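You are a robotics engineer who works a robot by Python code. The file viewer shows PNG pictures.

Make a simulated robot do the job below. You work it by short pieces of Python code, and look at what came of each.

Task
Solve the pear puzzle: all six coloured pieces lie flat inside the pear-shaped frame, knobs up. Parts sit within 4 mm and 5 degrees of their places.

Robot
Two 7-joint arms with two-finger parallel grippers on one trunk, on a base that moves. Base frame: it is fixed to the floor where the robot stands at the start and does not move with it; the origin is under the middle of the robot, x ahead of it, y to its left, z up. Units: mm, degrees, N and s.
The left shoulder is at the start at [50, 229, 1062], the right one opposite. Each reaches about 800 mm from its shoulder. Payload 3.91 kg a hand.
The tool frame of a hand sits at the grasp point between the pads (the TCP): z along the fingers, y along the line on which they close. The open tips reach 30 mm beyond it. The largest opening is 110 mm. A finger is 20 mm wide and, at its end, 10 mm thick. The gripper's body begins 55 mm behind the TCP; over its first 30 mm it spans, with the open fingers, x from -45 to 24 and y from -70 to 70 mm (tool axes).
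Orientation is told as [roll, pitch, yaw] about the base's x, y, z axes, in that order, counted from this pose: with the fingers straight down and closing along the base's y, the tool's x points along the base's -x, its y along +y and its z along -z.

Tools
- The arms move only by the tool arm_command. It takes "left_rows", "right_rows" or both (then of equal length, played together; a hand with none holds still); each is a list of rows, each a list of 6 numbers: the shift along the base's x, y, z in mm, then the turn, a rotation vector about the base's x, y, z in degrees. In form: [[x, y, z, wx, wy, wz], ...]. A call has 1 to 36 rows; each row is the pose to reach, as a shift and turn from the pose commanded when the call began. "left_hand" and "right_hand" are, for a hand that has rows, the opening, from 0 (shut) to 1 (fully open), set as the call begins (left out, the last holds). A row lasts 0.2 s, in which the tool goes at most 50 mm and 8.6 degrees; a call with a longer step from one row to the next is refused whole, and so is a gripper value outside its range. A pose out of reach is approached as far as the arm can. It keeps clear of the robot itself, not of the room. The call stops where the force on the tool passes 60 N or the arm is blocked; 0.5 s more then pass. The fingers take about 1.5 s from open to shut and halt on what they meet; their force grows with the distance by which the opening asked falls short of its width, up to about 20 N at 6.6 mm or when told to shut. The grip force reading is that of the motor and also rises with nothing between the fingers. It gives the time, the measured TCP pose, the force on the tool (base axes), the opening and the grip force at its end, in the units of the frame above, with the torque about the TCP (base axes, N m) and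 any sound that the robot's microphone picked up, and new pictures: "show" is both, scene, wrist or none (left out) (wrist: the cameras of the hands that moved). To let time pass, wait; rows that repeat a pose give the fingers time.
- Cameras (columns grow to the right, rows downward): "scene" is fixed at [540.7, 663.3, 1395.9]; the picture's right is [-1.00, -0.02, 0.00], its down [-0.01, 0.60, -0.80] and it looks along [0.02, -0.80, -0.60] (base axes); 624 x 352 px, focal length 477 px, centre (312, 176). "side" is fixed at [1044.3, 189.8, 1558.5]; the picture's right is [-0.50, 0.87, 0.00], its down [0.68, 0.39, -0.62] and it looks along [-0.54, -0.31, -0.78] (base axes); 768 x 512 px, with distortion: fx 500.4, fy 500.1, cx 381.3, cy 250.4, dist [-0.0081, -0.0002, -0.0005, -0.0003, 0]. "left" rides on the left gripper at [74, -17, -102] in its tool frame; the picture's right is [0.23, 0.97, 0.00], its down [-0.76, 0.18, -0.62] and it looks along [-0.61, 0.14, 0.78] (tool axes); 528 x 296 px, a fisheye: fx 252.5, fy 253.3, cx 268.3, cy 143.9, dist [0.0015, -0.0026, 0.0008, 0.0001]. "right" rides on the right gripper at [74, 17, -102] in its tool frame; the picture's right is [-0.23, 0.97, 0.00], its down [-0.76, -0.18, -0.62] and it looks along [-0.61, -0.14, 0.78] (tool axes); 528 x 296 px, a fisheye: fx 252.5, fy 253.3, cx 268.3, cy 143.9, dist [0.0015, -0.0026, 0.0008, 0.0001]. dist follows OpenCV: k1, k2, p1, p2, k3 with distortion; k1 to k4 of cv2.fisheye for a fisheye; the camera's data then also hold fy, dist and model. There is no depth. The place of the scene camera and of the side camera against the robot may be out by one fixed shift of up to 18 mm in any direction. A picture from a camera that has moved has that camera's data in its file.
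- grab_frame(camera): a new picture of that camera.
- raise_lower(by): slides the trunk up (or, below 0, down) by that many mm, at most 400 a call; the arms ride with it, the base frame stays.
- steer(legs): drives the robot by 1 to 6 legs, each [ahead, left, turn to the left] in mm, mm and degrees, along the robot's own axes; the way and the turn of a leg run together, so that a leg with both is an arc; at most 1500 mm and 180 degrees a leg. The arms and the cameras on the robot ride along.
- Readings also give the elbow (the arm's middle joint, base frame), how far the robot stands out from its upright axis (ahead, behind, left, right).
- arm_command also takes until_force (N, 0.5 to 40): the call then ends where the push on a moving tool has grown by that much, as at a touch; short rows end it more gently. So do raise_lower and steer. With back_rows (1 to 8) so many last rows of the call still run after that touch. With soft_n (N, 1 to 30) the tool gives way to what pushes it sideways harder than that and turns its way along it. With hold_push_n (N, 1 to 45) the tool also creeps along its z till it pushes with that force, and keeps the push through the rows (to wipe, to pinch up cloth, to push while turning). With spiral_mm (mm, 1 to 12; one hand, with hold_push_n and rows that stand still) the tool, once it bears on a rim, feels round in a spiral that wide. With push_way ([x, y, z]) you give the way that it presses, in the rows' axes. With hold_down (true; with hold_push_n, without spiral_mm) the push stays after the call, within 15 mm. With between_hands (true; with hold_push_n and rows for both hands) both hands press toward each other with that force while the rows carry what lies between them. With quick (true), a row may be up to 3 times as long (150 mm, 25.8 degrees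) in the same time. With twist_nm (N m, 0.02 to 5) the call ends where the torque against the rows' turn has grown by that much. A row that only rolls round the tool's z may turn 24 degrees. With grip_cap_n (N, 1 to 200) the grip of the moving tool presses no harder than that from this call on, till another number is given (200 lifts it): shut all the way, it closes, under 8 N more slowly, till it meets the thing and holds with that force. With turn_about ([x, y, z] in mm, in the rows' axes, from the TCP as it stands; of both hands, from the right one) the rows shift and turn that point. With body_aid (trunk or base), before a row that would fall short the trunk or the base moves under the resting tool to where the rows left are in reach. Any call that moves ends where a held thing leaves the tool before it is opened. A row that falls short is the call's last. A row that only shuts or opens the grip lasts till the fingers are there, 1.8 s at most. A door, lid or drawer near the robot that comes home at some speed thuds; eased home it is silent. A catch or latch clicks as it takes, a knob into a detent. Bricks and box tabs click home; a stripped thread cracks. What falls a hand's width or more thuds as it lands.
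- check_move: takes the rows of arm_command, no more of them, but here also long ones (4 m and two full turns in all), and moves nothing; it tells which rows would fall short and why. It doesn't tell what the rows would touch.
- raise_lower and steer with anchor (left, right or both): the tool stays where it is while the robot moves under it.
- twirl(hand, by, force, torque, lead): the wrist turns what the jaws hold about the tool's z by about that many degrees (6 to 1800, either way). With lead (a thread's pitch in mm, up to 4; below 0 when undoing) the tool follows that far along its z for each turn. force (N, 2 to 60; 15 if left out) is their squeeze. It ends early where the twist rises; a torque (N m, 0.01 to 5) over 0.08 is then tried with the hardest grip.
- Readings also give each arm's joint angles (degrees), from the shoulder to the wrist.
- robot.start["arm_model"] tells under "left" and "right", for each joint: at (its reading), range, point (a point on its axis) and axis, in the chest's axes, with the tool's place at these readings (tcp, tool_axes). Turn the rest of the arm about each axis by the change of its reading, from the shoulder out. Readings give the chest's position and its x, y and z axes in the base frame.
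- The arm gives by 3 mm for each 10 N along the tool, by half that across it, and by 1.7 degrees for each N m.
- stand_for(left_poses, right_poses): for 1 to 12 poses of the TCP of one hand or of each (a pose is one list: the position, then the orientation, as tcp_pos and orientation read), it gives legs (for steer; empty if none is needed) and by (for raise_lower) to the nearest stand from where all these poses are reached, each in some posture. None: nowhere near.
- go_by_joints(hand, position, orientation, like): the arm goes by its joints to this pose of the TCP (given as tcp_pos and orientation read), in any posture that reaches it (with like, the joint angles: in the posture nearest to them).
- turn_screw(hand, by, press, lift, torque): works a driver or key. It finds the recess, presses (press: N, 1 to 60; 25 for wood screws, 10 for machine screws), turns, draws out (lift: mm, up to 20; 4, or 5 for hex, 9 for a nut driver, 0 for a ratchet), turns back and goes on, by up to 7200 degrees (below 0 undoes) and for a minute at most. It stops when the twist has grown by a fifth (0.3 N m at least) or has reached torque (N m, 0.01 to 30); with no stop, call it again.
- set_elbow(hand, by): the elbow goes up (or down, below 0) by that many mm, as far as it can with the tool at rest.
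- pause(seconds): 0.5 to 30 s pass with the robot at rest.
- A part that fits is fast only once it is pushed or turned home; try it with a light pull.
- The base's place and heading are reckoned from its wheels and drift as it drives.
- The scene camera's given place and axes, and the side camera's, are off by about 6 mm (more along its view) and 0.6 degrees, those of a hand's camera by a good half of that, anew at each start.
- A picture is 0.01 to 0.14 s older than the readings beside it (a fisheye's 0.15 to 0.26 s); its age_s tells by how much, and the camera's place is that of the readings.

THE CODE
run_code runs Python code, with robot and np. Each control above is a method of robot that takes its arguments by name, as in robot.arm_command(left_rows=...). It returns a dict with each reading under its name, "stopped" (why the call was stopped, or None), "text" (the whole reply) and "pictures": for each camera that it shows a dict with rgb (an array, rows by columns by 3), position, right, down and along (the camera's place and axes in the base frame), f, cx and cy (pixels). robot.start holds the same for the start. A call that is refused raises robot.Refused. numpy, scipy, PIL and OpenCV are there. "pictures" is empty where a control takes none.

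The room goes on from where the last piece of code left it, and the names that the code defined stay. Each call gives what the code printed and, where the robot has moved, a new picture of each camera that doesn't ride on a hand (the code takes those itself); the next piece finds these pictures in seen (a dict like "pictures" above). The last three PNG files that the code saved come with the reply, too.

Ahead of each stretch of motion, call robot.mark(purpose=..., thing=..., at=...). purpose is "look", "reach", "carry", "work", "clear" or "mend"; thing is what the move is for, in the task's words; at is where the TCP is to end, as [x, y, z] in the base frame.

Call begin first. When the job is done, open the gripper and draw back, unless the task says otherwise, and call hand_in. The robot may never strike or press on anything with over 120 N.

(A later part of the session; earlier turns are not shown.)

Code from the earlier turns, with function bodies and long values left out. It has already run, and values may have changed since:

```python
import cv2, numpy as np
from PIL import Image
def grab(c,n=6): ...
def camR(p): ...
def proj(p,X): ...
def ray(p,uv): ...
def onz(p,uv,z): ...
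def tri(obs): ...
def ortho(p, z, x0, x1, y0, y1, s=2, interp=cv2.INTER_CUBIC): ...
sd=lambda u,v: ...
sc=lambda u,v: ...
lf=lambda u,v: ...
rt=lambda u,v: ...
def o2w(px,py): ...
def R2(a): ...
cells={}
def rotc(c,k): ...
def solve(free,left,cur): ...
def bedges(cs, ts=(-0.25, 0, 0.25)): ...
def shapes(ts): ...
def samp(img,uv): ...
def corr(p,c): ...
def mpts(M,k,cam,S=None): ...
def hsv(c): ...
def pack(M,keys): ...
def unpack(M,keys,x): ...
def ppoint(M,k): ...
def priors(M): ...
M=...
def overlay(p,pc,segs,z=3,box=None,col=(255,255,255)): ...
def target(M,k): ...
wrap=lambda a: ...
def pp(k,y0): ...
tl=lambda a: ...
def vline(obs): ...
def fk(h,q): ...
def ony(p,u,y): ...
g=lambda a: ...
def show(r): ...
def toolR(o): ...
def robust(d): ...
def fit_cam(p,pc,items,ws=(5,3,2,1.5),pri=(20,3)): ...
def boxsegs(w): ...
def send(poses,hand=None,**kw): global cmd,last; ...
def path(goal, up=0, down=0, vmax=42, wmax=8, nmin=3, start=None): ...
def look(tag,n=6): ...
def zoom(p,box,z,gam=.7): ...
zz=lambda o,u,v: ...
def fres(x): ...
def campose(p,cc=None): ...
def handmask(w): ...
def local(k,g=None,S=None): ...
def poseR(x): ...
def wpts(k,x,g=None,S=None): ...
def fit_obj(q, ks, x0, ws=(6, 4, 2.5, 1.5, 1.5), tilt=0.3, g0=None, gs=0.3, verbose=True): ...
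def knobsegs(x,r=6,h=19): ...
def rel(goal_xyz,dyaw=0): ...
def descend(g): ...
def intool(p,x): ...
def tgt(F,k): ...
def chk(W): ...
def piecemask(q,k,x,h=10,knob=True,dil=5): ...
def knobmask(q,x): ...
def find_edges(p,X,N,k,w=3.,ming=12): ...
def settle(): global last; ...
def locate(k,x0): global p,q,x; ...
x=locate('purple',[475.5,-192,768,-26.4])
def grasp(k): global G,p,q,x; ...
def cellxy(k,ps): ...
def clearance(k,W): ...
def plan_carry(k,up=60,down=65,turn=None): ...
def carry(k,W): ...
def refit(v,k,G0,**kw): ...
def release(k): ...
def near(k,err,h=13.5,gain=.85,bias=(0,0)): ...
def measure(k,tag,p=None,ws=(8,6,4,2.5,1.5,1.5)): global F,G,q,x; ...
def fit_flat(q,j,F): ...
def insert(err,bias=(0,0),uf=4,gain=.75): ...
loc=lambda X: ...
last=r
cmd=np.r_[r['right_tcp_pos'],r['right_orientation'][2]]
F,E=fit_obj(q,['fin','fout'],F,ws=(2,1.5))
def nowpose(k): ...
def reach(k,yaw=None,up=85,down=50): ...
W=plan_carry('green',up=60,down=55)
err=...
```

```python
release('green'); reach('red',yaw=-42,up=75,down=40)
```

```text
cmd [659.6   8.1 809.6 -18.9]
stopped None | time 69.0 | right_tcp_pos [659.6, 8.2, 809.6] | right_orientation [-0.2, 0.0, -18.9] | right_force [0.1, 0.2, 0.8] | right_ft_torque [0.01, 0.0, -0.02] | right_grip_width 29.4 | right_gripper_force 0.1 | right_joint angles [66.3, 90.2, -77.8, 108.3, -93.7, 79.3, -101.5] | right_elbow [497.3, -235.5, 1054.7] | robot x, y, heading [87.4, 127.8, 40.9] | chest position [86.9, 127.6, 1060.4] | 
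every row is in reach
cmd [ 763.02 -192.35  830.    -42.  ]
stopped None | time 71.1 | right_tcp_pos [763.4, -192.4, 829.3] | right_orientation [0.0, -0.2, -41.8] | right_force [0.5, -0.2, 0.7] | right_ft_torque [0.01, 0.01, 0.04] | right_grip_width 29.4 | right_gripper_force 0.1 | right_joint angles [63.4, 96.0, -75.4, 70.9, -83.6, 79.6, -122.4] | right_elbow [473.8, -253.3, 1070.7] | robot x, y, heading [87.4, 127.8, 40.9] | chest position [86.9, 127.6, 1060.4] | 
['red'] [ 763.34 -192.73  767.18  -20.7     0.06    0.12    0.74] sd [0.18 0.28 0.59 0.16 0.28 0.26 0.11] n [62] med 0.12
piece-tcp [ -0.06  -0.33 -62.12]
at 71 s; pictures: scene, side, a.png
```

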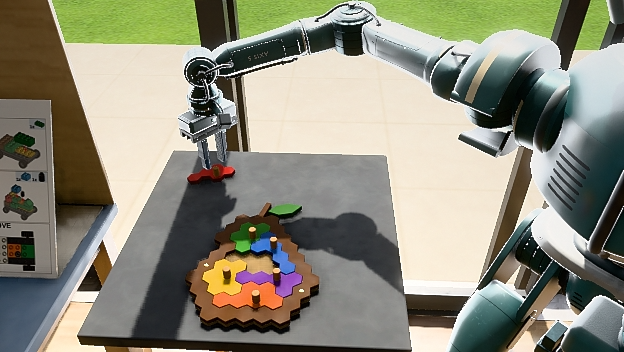

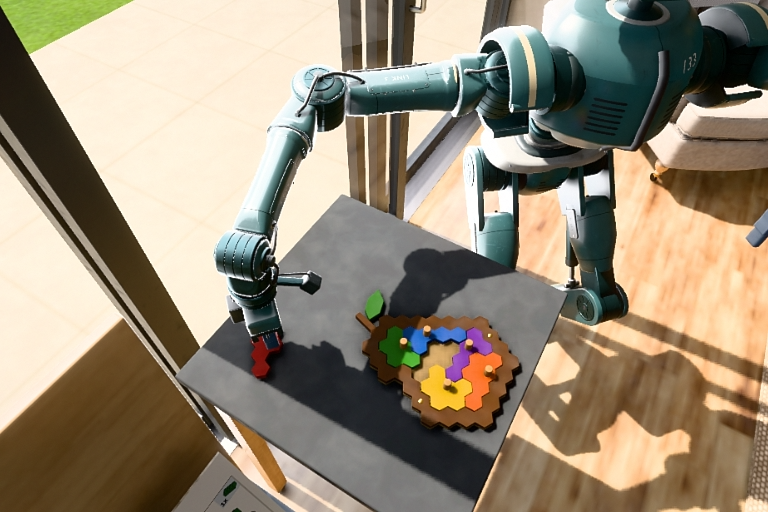

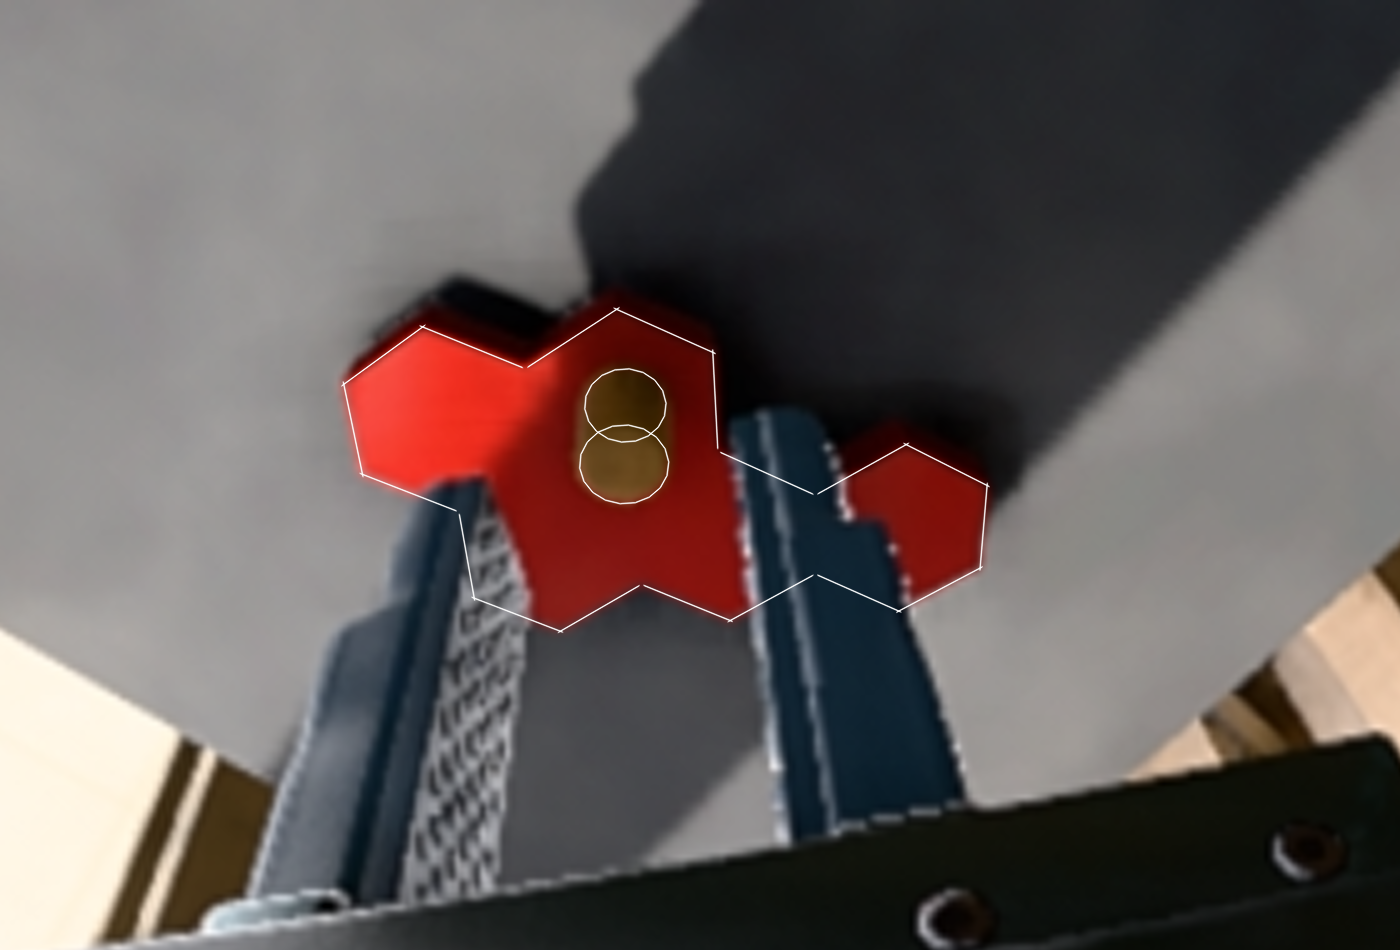

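```python
grasp('red')
W=plan_carry('red',up=70,down=115)
cl=clearance('red',W)
if 10<last['right_grip_width']<14 and min(cl.values())>4 and all(v>10 for n,v in cl.items() if 'knob' in n) and 'every row' in chk(W): err=carry('red',W)
```

```text
cmd [ 762.95 -192.67  802.88  -42.  ]
stopped None | time 72.2 | right_tcp_pos [763.7, -192.6, 802.8] | right_orientation [0.0, -0.3, -41.8] | right_force [0.0, 0.6, -1.1] | right_ft_torque [0.02, 0.01, -0.01] | right_grip_width 29.4 | right_gripper_force 0.0 | right_joint angles [61.0, 94.6, -77.9, 69.7, -82.0, 75.0, -122.9] | right_elbow [480.4, -247.6, 1067.8] | robot x, y, heading [87.4, 127.8, 40.9] | chest position [87.0, 127.6, 1060.4] | 
cmd [ 762.95 -192.67  802.88  -42.  ]
stopped None | time 73.0 | right_tcp_pos [763.6, -192.6, 802.9] | right_orientation [0.0, -0.3, -41.8] | right_force [0.1, -0.2, -0.1] | right_ft_torque [-0.01, -0.02, 0.01] | right_grip_width 11.8 | right_gripper_force 20.0 | right_joint angles [61.0, 94.6, -77.9, 69.7, -82.0, 75.0, -122.9] | right_elbow [480.4, -247.6, 1067.8] | robot x, y, heading [87.4, 127.8, 40.9] | chest position [86.9, 127.6, 1060.4] | 
['red'] [ 763.76 -192.73  768.38  -21.33    0.06    0.1     0.76] sd [0.16 0.23 0.39 0.17 0.28 0.26 0.09] n [55] med 0.11
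in tool [-0.03  0.01 34.52 20.47]
11 [649.57  80.28 824.67 -82.9 ] {'frame': 5.0, 'green': 5.0, 'green knob': 31.3, 'blue': 5.0, 'blue knob': 15.9, 'yellow': 5.0, 'purple': 5.0} every row is in reach
cmd [649.57  80.28 824.67 -82.9 ]
stopped None | time 75.6 | right_tcp_pos [649.6, 79.7, 825.6] | right_orientation [-0.3, -0.3, -82.6] | right_force [0.5, -0.1, 0.6] | right_ft_torque [0.01, -0.02, -0.04] | right_grip_width 11.8 | right_gripper_force 19.5 | right_joint angles [64.5, 79.1, -69.8, 108.3, -95.9, 87.2, -27.9] | right_elbow [526.3, -191.3, 1032.3] | robot x, y, heading [87.4, 127.8, 40.9] | chest position [87.0, 127.7, 1060.0] | 
['red'] [649.43  79.69 792.06 -61.84   0.1    0.     0.75] sd [0.11 0.24 0.35 0.17 0.29 0.25 0.09] n [57] med 0.13
 in tool [ 0.14 -0.09 34.04 20.66] was [-0.03  0.01 34.52 20.47]
['fin', 'fout'] [648.25  79.76 772.81  -2.24   0.2   -0.01   0.17   0.1 ] sd [0.13 0.09 0.15 0.06 0.09 0.13 0.1  0.07] n [0, 132] med 0.09
 target-piece [ -1.18   0.06 -19.26  -0.4 ]
   orange off [-0.46 -0.12  0.3   0.67] 42
   purple off [ 0.4   0.45 -0.    0.63] 102
   blue off [-0.45 -0.45  0.    0.73] 34
   yellow off [-0.57  0.56  0.1   0.69] 72
   green off [-0.89  0.63  0.15  0.68] 10
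at 76 s; pictures: scene, side, a.png
```

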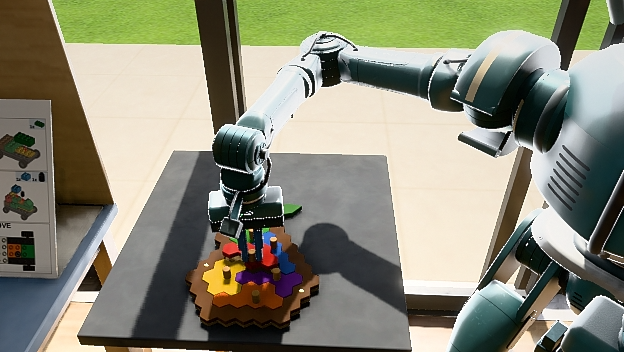

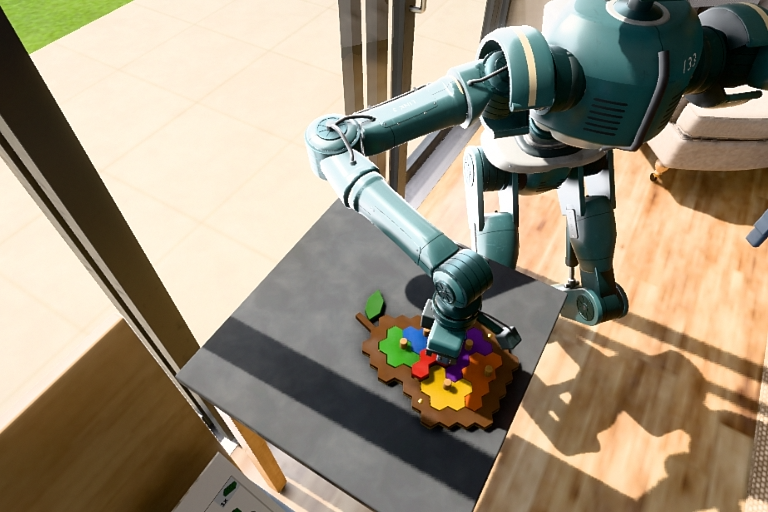

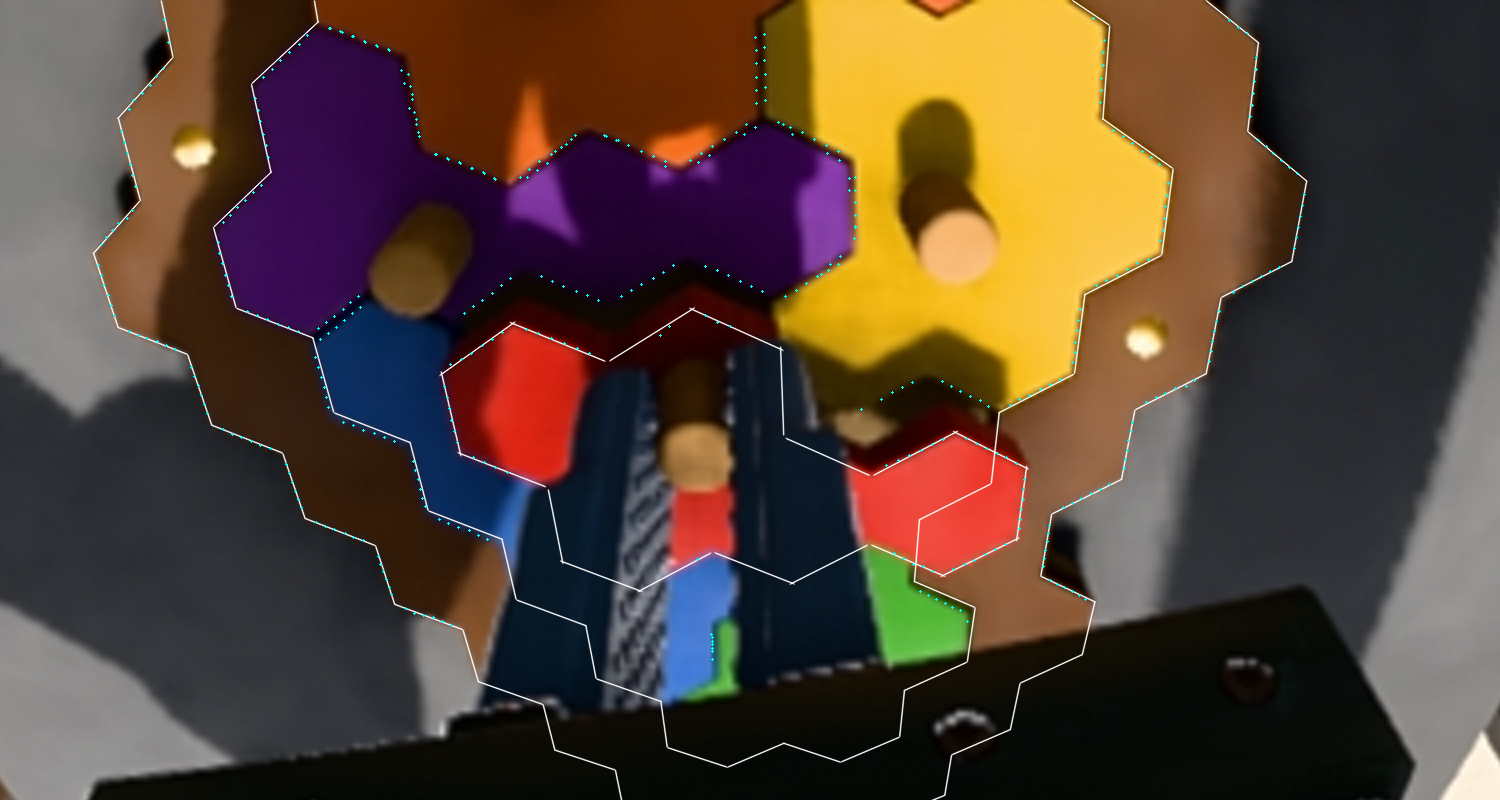

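```python
aim=np.array([-.5,.45,0,0])
err=near('red',err+aim,h=13.2,gain=.75)
if np.hypot(*(err+aim)[:2])<1.4:
    r=insert(err+aim,gain=.7); err=measure('red','red in',ws=(4,2.5,1.5))
```

```text
cmd [648.31  80.66 818.61 -83.2 ]
stopped None | time 76.8 | right_tcp_pos [648.4, 82.0, 818.1] | right_orientation [-0.1, -0.1, -83.1] | right_force [0.3, -0.1, -0.8] | right_ft_torque [-0.05, 0.02, 0.0] | right_grip_width 11.8 | right_gripper_force 20.1 | right_joint angles [63.8, 79.0, -70.2, 108.5, -96.4, 86.2, -27.0] | right_elbow [528.8, -191.7, 1032.4] | robot x, y, heading [87.4, 127.8, 40.9] | chest position [87.0, 127.7, 1060.0] | 
['red'] [648.2   81.96 784.18 -62.42   0.05  -0.04   0.76] sd [0.12 0.23 0.34 0.17 0.29 0.26 0.08] n [55] med 0.12
 in tool [ 0.23 -0.02 34.02 20.58] was [-0.03  0.01 34.52 20.47]
['fin', 'fout'] [649.1   80.89 771.86  -2.29   0.29  -0.11   0.17   0.06] sd [0.13 0.09 0.15 0.06 0.09 0.12 0.1  0.08] n [0, 130] med 0.07
 target-piece [  0.9   -1.07 -12.32   0.12]
   orange off [-0.56 -0.14  0.34  0.65] 43
   purple off [0.49 0.5  0.21 0.55] 82
   blue off [-0.52 -0.5   0.01  0.73] 27
   yellow off [-0.64  0.58  0.11  0.66] 65
   green off [-0.4   0.4   0.36  0.7 ] 5
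cmd [650.   81.9 808.9 -83. ]
stopped stopped in row 9 (right hand): the force on the tool changed by as much as was asked; the commanded pose now lies on the row's line, as far along as the tool got | time 79.7 | right_tcp_pos [650.0, 81.9, 808.9] | right_orientation [0.0, -0.1, -83.0] | right_force [-0.2, 1.0, 0.5] | right_ft_torque [-0.01, -0.01, 0.0] | right_grip_width 11.8 | right_gripper_force 20.2 | right_joint angles [65.6, 79.0, -74.2, 108.1, -96.8, 83.9, -27.0] | right_elbow [531.2, -191.7, 1034.4] | robot x, y, heading [87.4, 127.9, 40.9] | chest position [86.0, 127.7, 1061.3] | 
['red'] [649.95  82.33 775.6  -62.55   0.07   0.24   0.9 ] sd [0.13 0.25 0.35 0.2  0.29 0.26 0.09] n [55] med 0.14
 in tool [ 0.49 -0.   33.29 20.45] was [-0.03  0.01 34.52 20.47]
['fin', 'fout'] [650.43  81.43 772.72  -2.27   0.35  -0.17   0.17   0.07] sd [0.13 0.09 0.16 0.06 0.09 0.11 0.1  0.09] n [0, 128] med 0.09
 target-piece [ 0.48 -0.9  -2.88  0.27]
   orange off [-0.59 -0.16  0.37  0.65] 47
   purple off [0.42 0.62 0.28 0.61] 81
   blue off [-0.52 -0.49 -0.    0.71] 28
   yellow off [-0.62  0.6   0.09  0.66] 68
   green off [-0.82  0.03  0.36  0.71] 6
at 80 s; pictures: scene, side, a.png
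```

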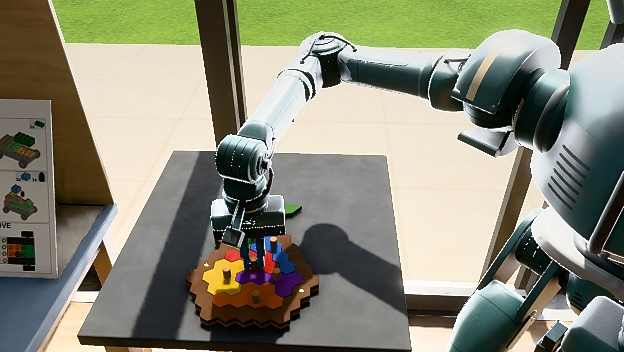

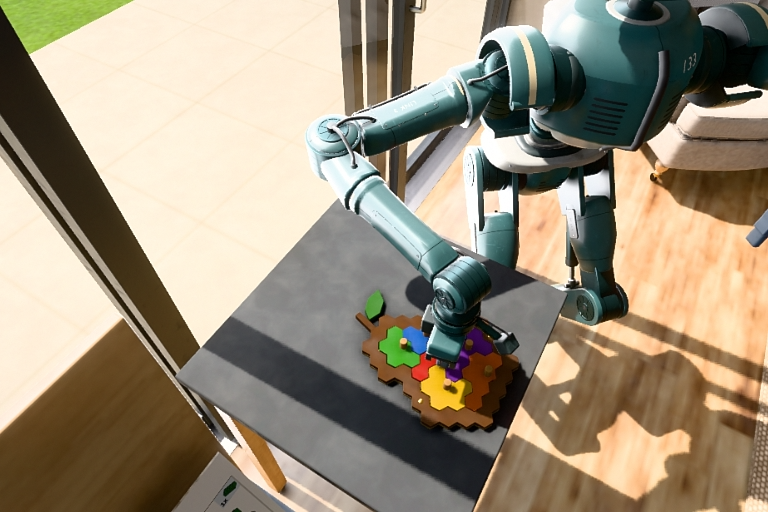

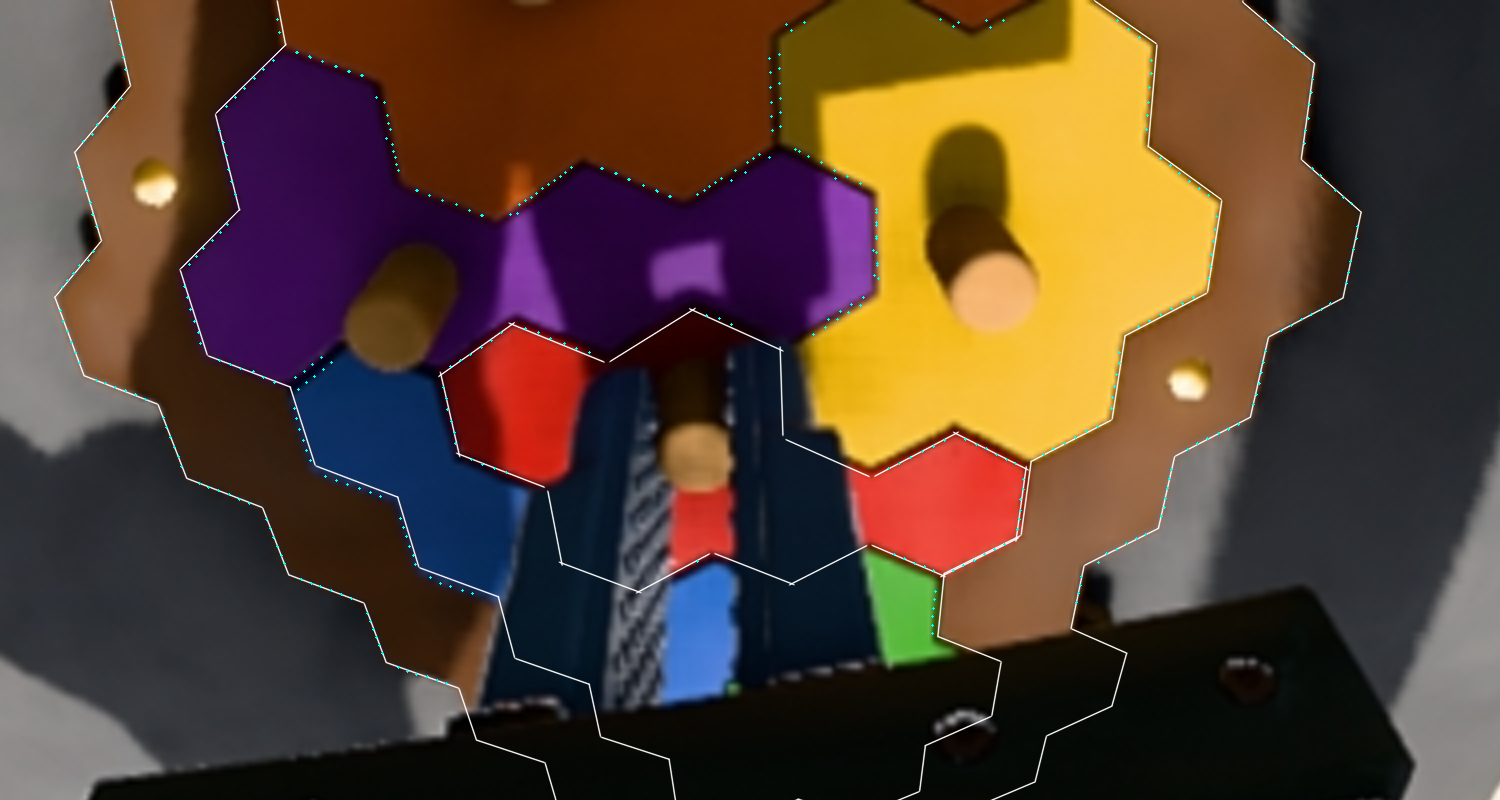

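```python
release('red')
robot.mark(purpose='clear',thing='red piece',at=[570,70,950])
send(path([570,70,950,cmd[3]],up=80)); settle()
p=look('final'); q=campose(p); q['mask']=handmask(p['w'])
F,E=fit_obj(q,['fout'],F,ws=(4,2.5,1.5))
for j in cells:
    try: d,e=fit_flat(q,j,F); print('hand',j,d,len(e))
    except Exception as ex: print(j,'not seen')
Fs=np.r_[M['frame'][:2],M['zf'],M['frame'][2],0,0]
ims=[]
for c,bx_,z in(('side',(345,280,535,440),5),('scene',(170,195,335,355),5)):
    v=grab(c); qq=corr(v,M['c_'+c]); ff,_=fit_obj(qq,['fout'],Fs,ws=(2,1.5),verbose=False); print(c,'frame moved',ff[:4]-Fs[:4])
    for j in cells: d,e=fit_flat(qq,j,Fs); print(c,j,d,len(e))
    ims.append(zoom(v,bx_,z,1)[:780])
Image.fromarray(np.hstack(ims)).save('b.png'); Image.fromarray(zoom(p,(150,0,450,190),4,.9)).save('a.png')
```

```text
cmd [650.   81.9 808.9 -83. ]
stopped None | time 80.2 | right_tcp_pos [650.0, 81.8, 808.8] | right_orientation [0.0, -0.1, -83.1] | right_force [0.5, -0.6, 0.4] | right_ft_torque [-0.01, -0.02, -0.01] | right_grip_width 29.6 | right_gripper_force 0.1 | right_joint angles [65.6, 79.0, -74.2, 108.1, -96.9, 83.9, -27.0] | right_elbow [531.2, -191.7, 1034.4] | robot x, y, heading [87.4, 127.8, 40.9] | chest position [86.0, 127.6, 1061.4] | 
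cmd [570.  70. 950. -83.]
stopped None | time 82.1 | right_tcp_pos [569.5, 70.3, 950.6] | right_orientation [0.0, -0.1, -83.1] | right_force [-0.6, 0.1, -0.1] | right_ft_torque [0.05, 0.03, 0.02] | right_grip_width 29.6 | right_gripper_force 0.0 | right_joint angles [77.9, 84.8, -60.7, 125.3, -80.8, 104.9, -14.6] | right_elbow [512.4, -212.3, 1060.1] | robot x, y, heading [87.4, 127.8, 40.9] | chest position [86.1, 127.7, 1061.4] | 
['fout'] [649.35  82.06 772.79  -2.25   0.36  -0.21  -0.2 ] sd [0.16 0.17 0.6  0.08 0.12 0.25 0.16] n [148] med 0.12
hand orange [0.  0.  0.  0.7] 0
hand yellow [-0.36  0.48  0.06  0.63] 58
hand green [-0.59  0.71  0.08  0.71] 88
hand purple [0.02 0.38 0.02 0.67] 55
hand blue [-0.33 -0.5   0.1   0.62] 110
hand red [-0.91  0.77  0.21  0.47] 102
side frame moved [-0.41  0.03 -0.66 -0.02]
side orange [-0.33 -0.01  0.26  0.73] 120
side yellow [-0.31  0.61  0.13  0.72] 104
side green [-0.6   1.09  0.23  0.7 ] 90
side purple [0.44 0.47 0.63 0.65] 115
side blue [-0.43  0.02  0.15  0.62] 111
side red [-0.8   1.11 -0.    0.51] 106
scene frame moved [-0.11  0.88  1.05 -0.05]
scene orange [ 0.06 -0.22  0.18  0.6 ] 120
scene yellow [-0.12  0.43  0.01  0.68] 108
scene green [-0.42  0.56  0.42  0.67] 95
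scene purple [0.71 0.35 0.41 0.62] 114
scene blue [ 0.11 -0.15  0.43  0.67] 114
scene red [-0.2   0.29 -0.08  0.53] 100
at 83 s; pictures: scene, side, b.png, a.png
```

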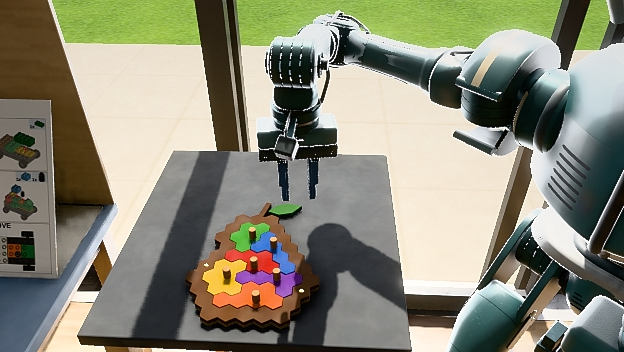

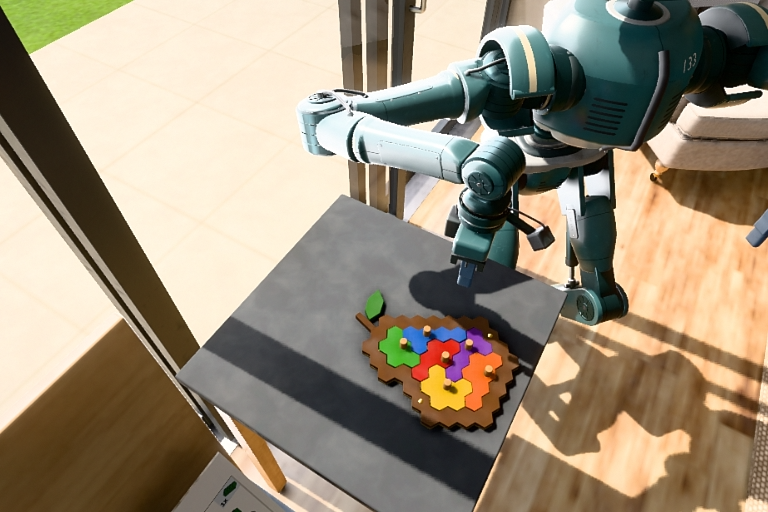

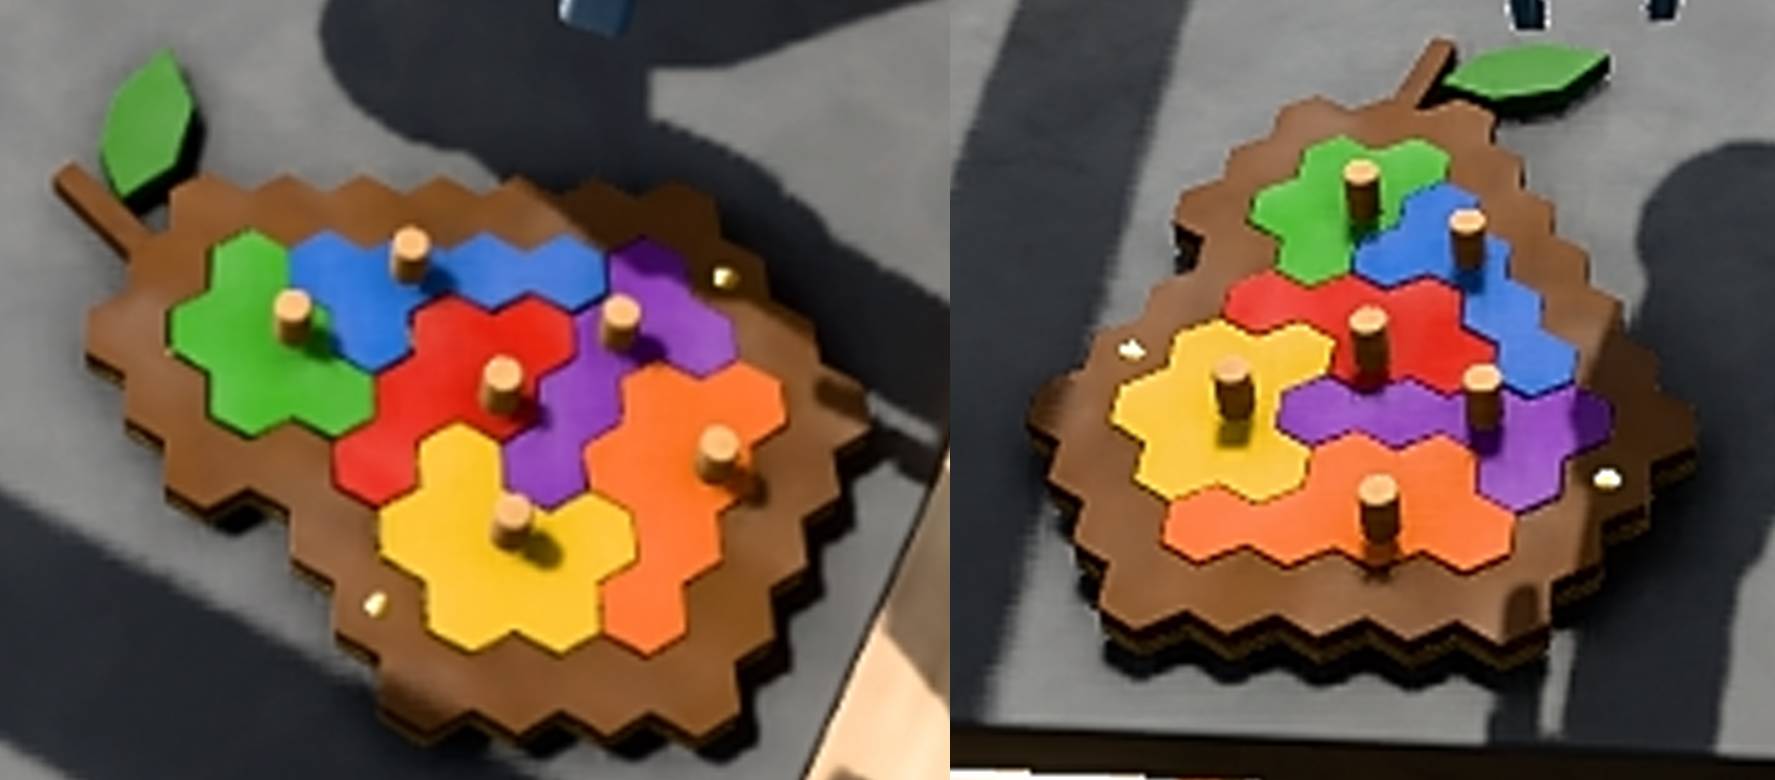

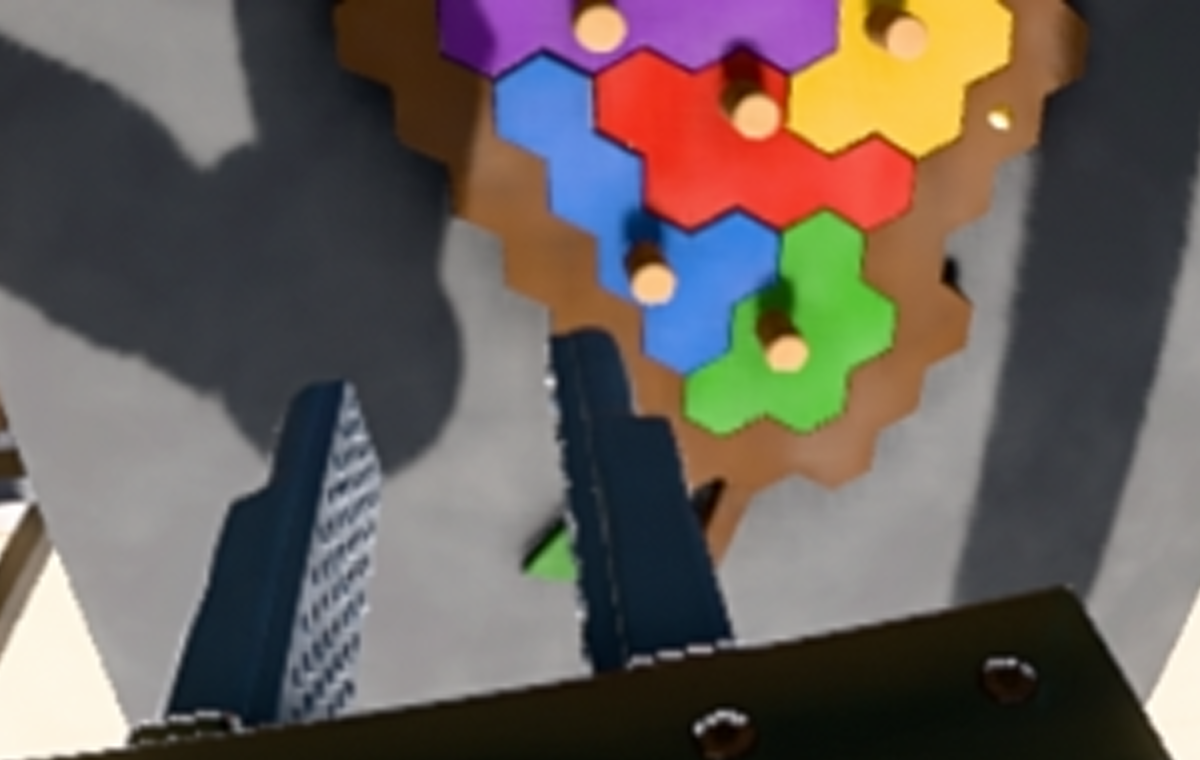

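Request:
hand_in()

```text
Handed in.
```

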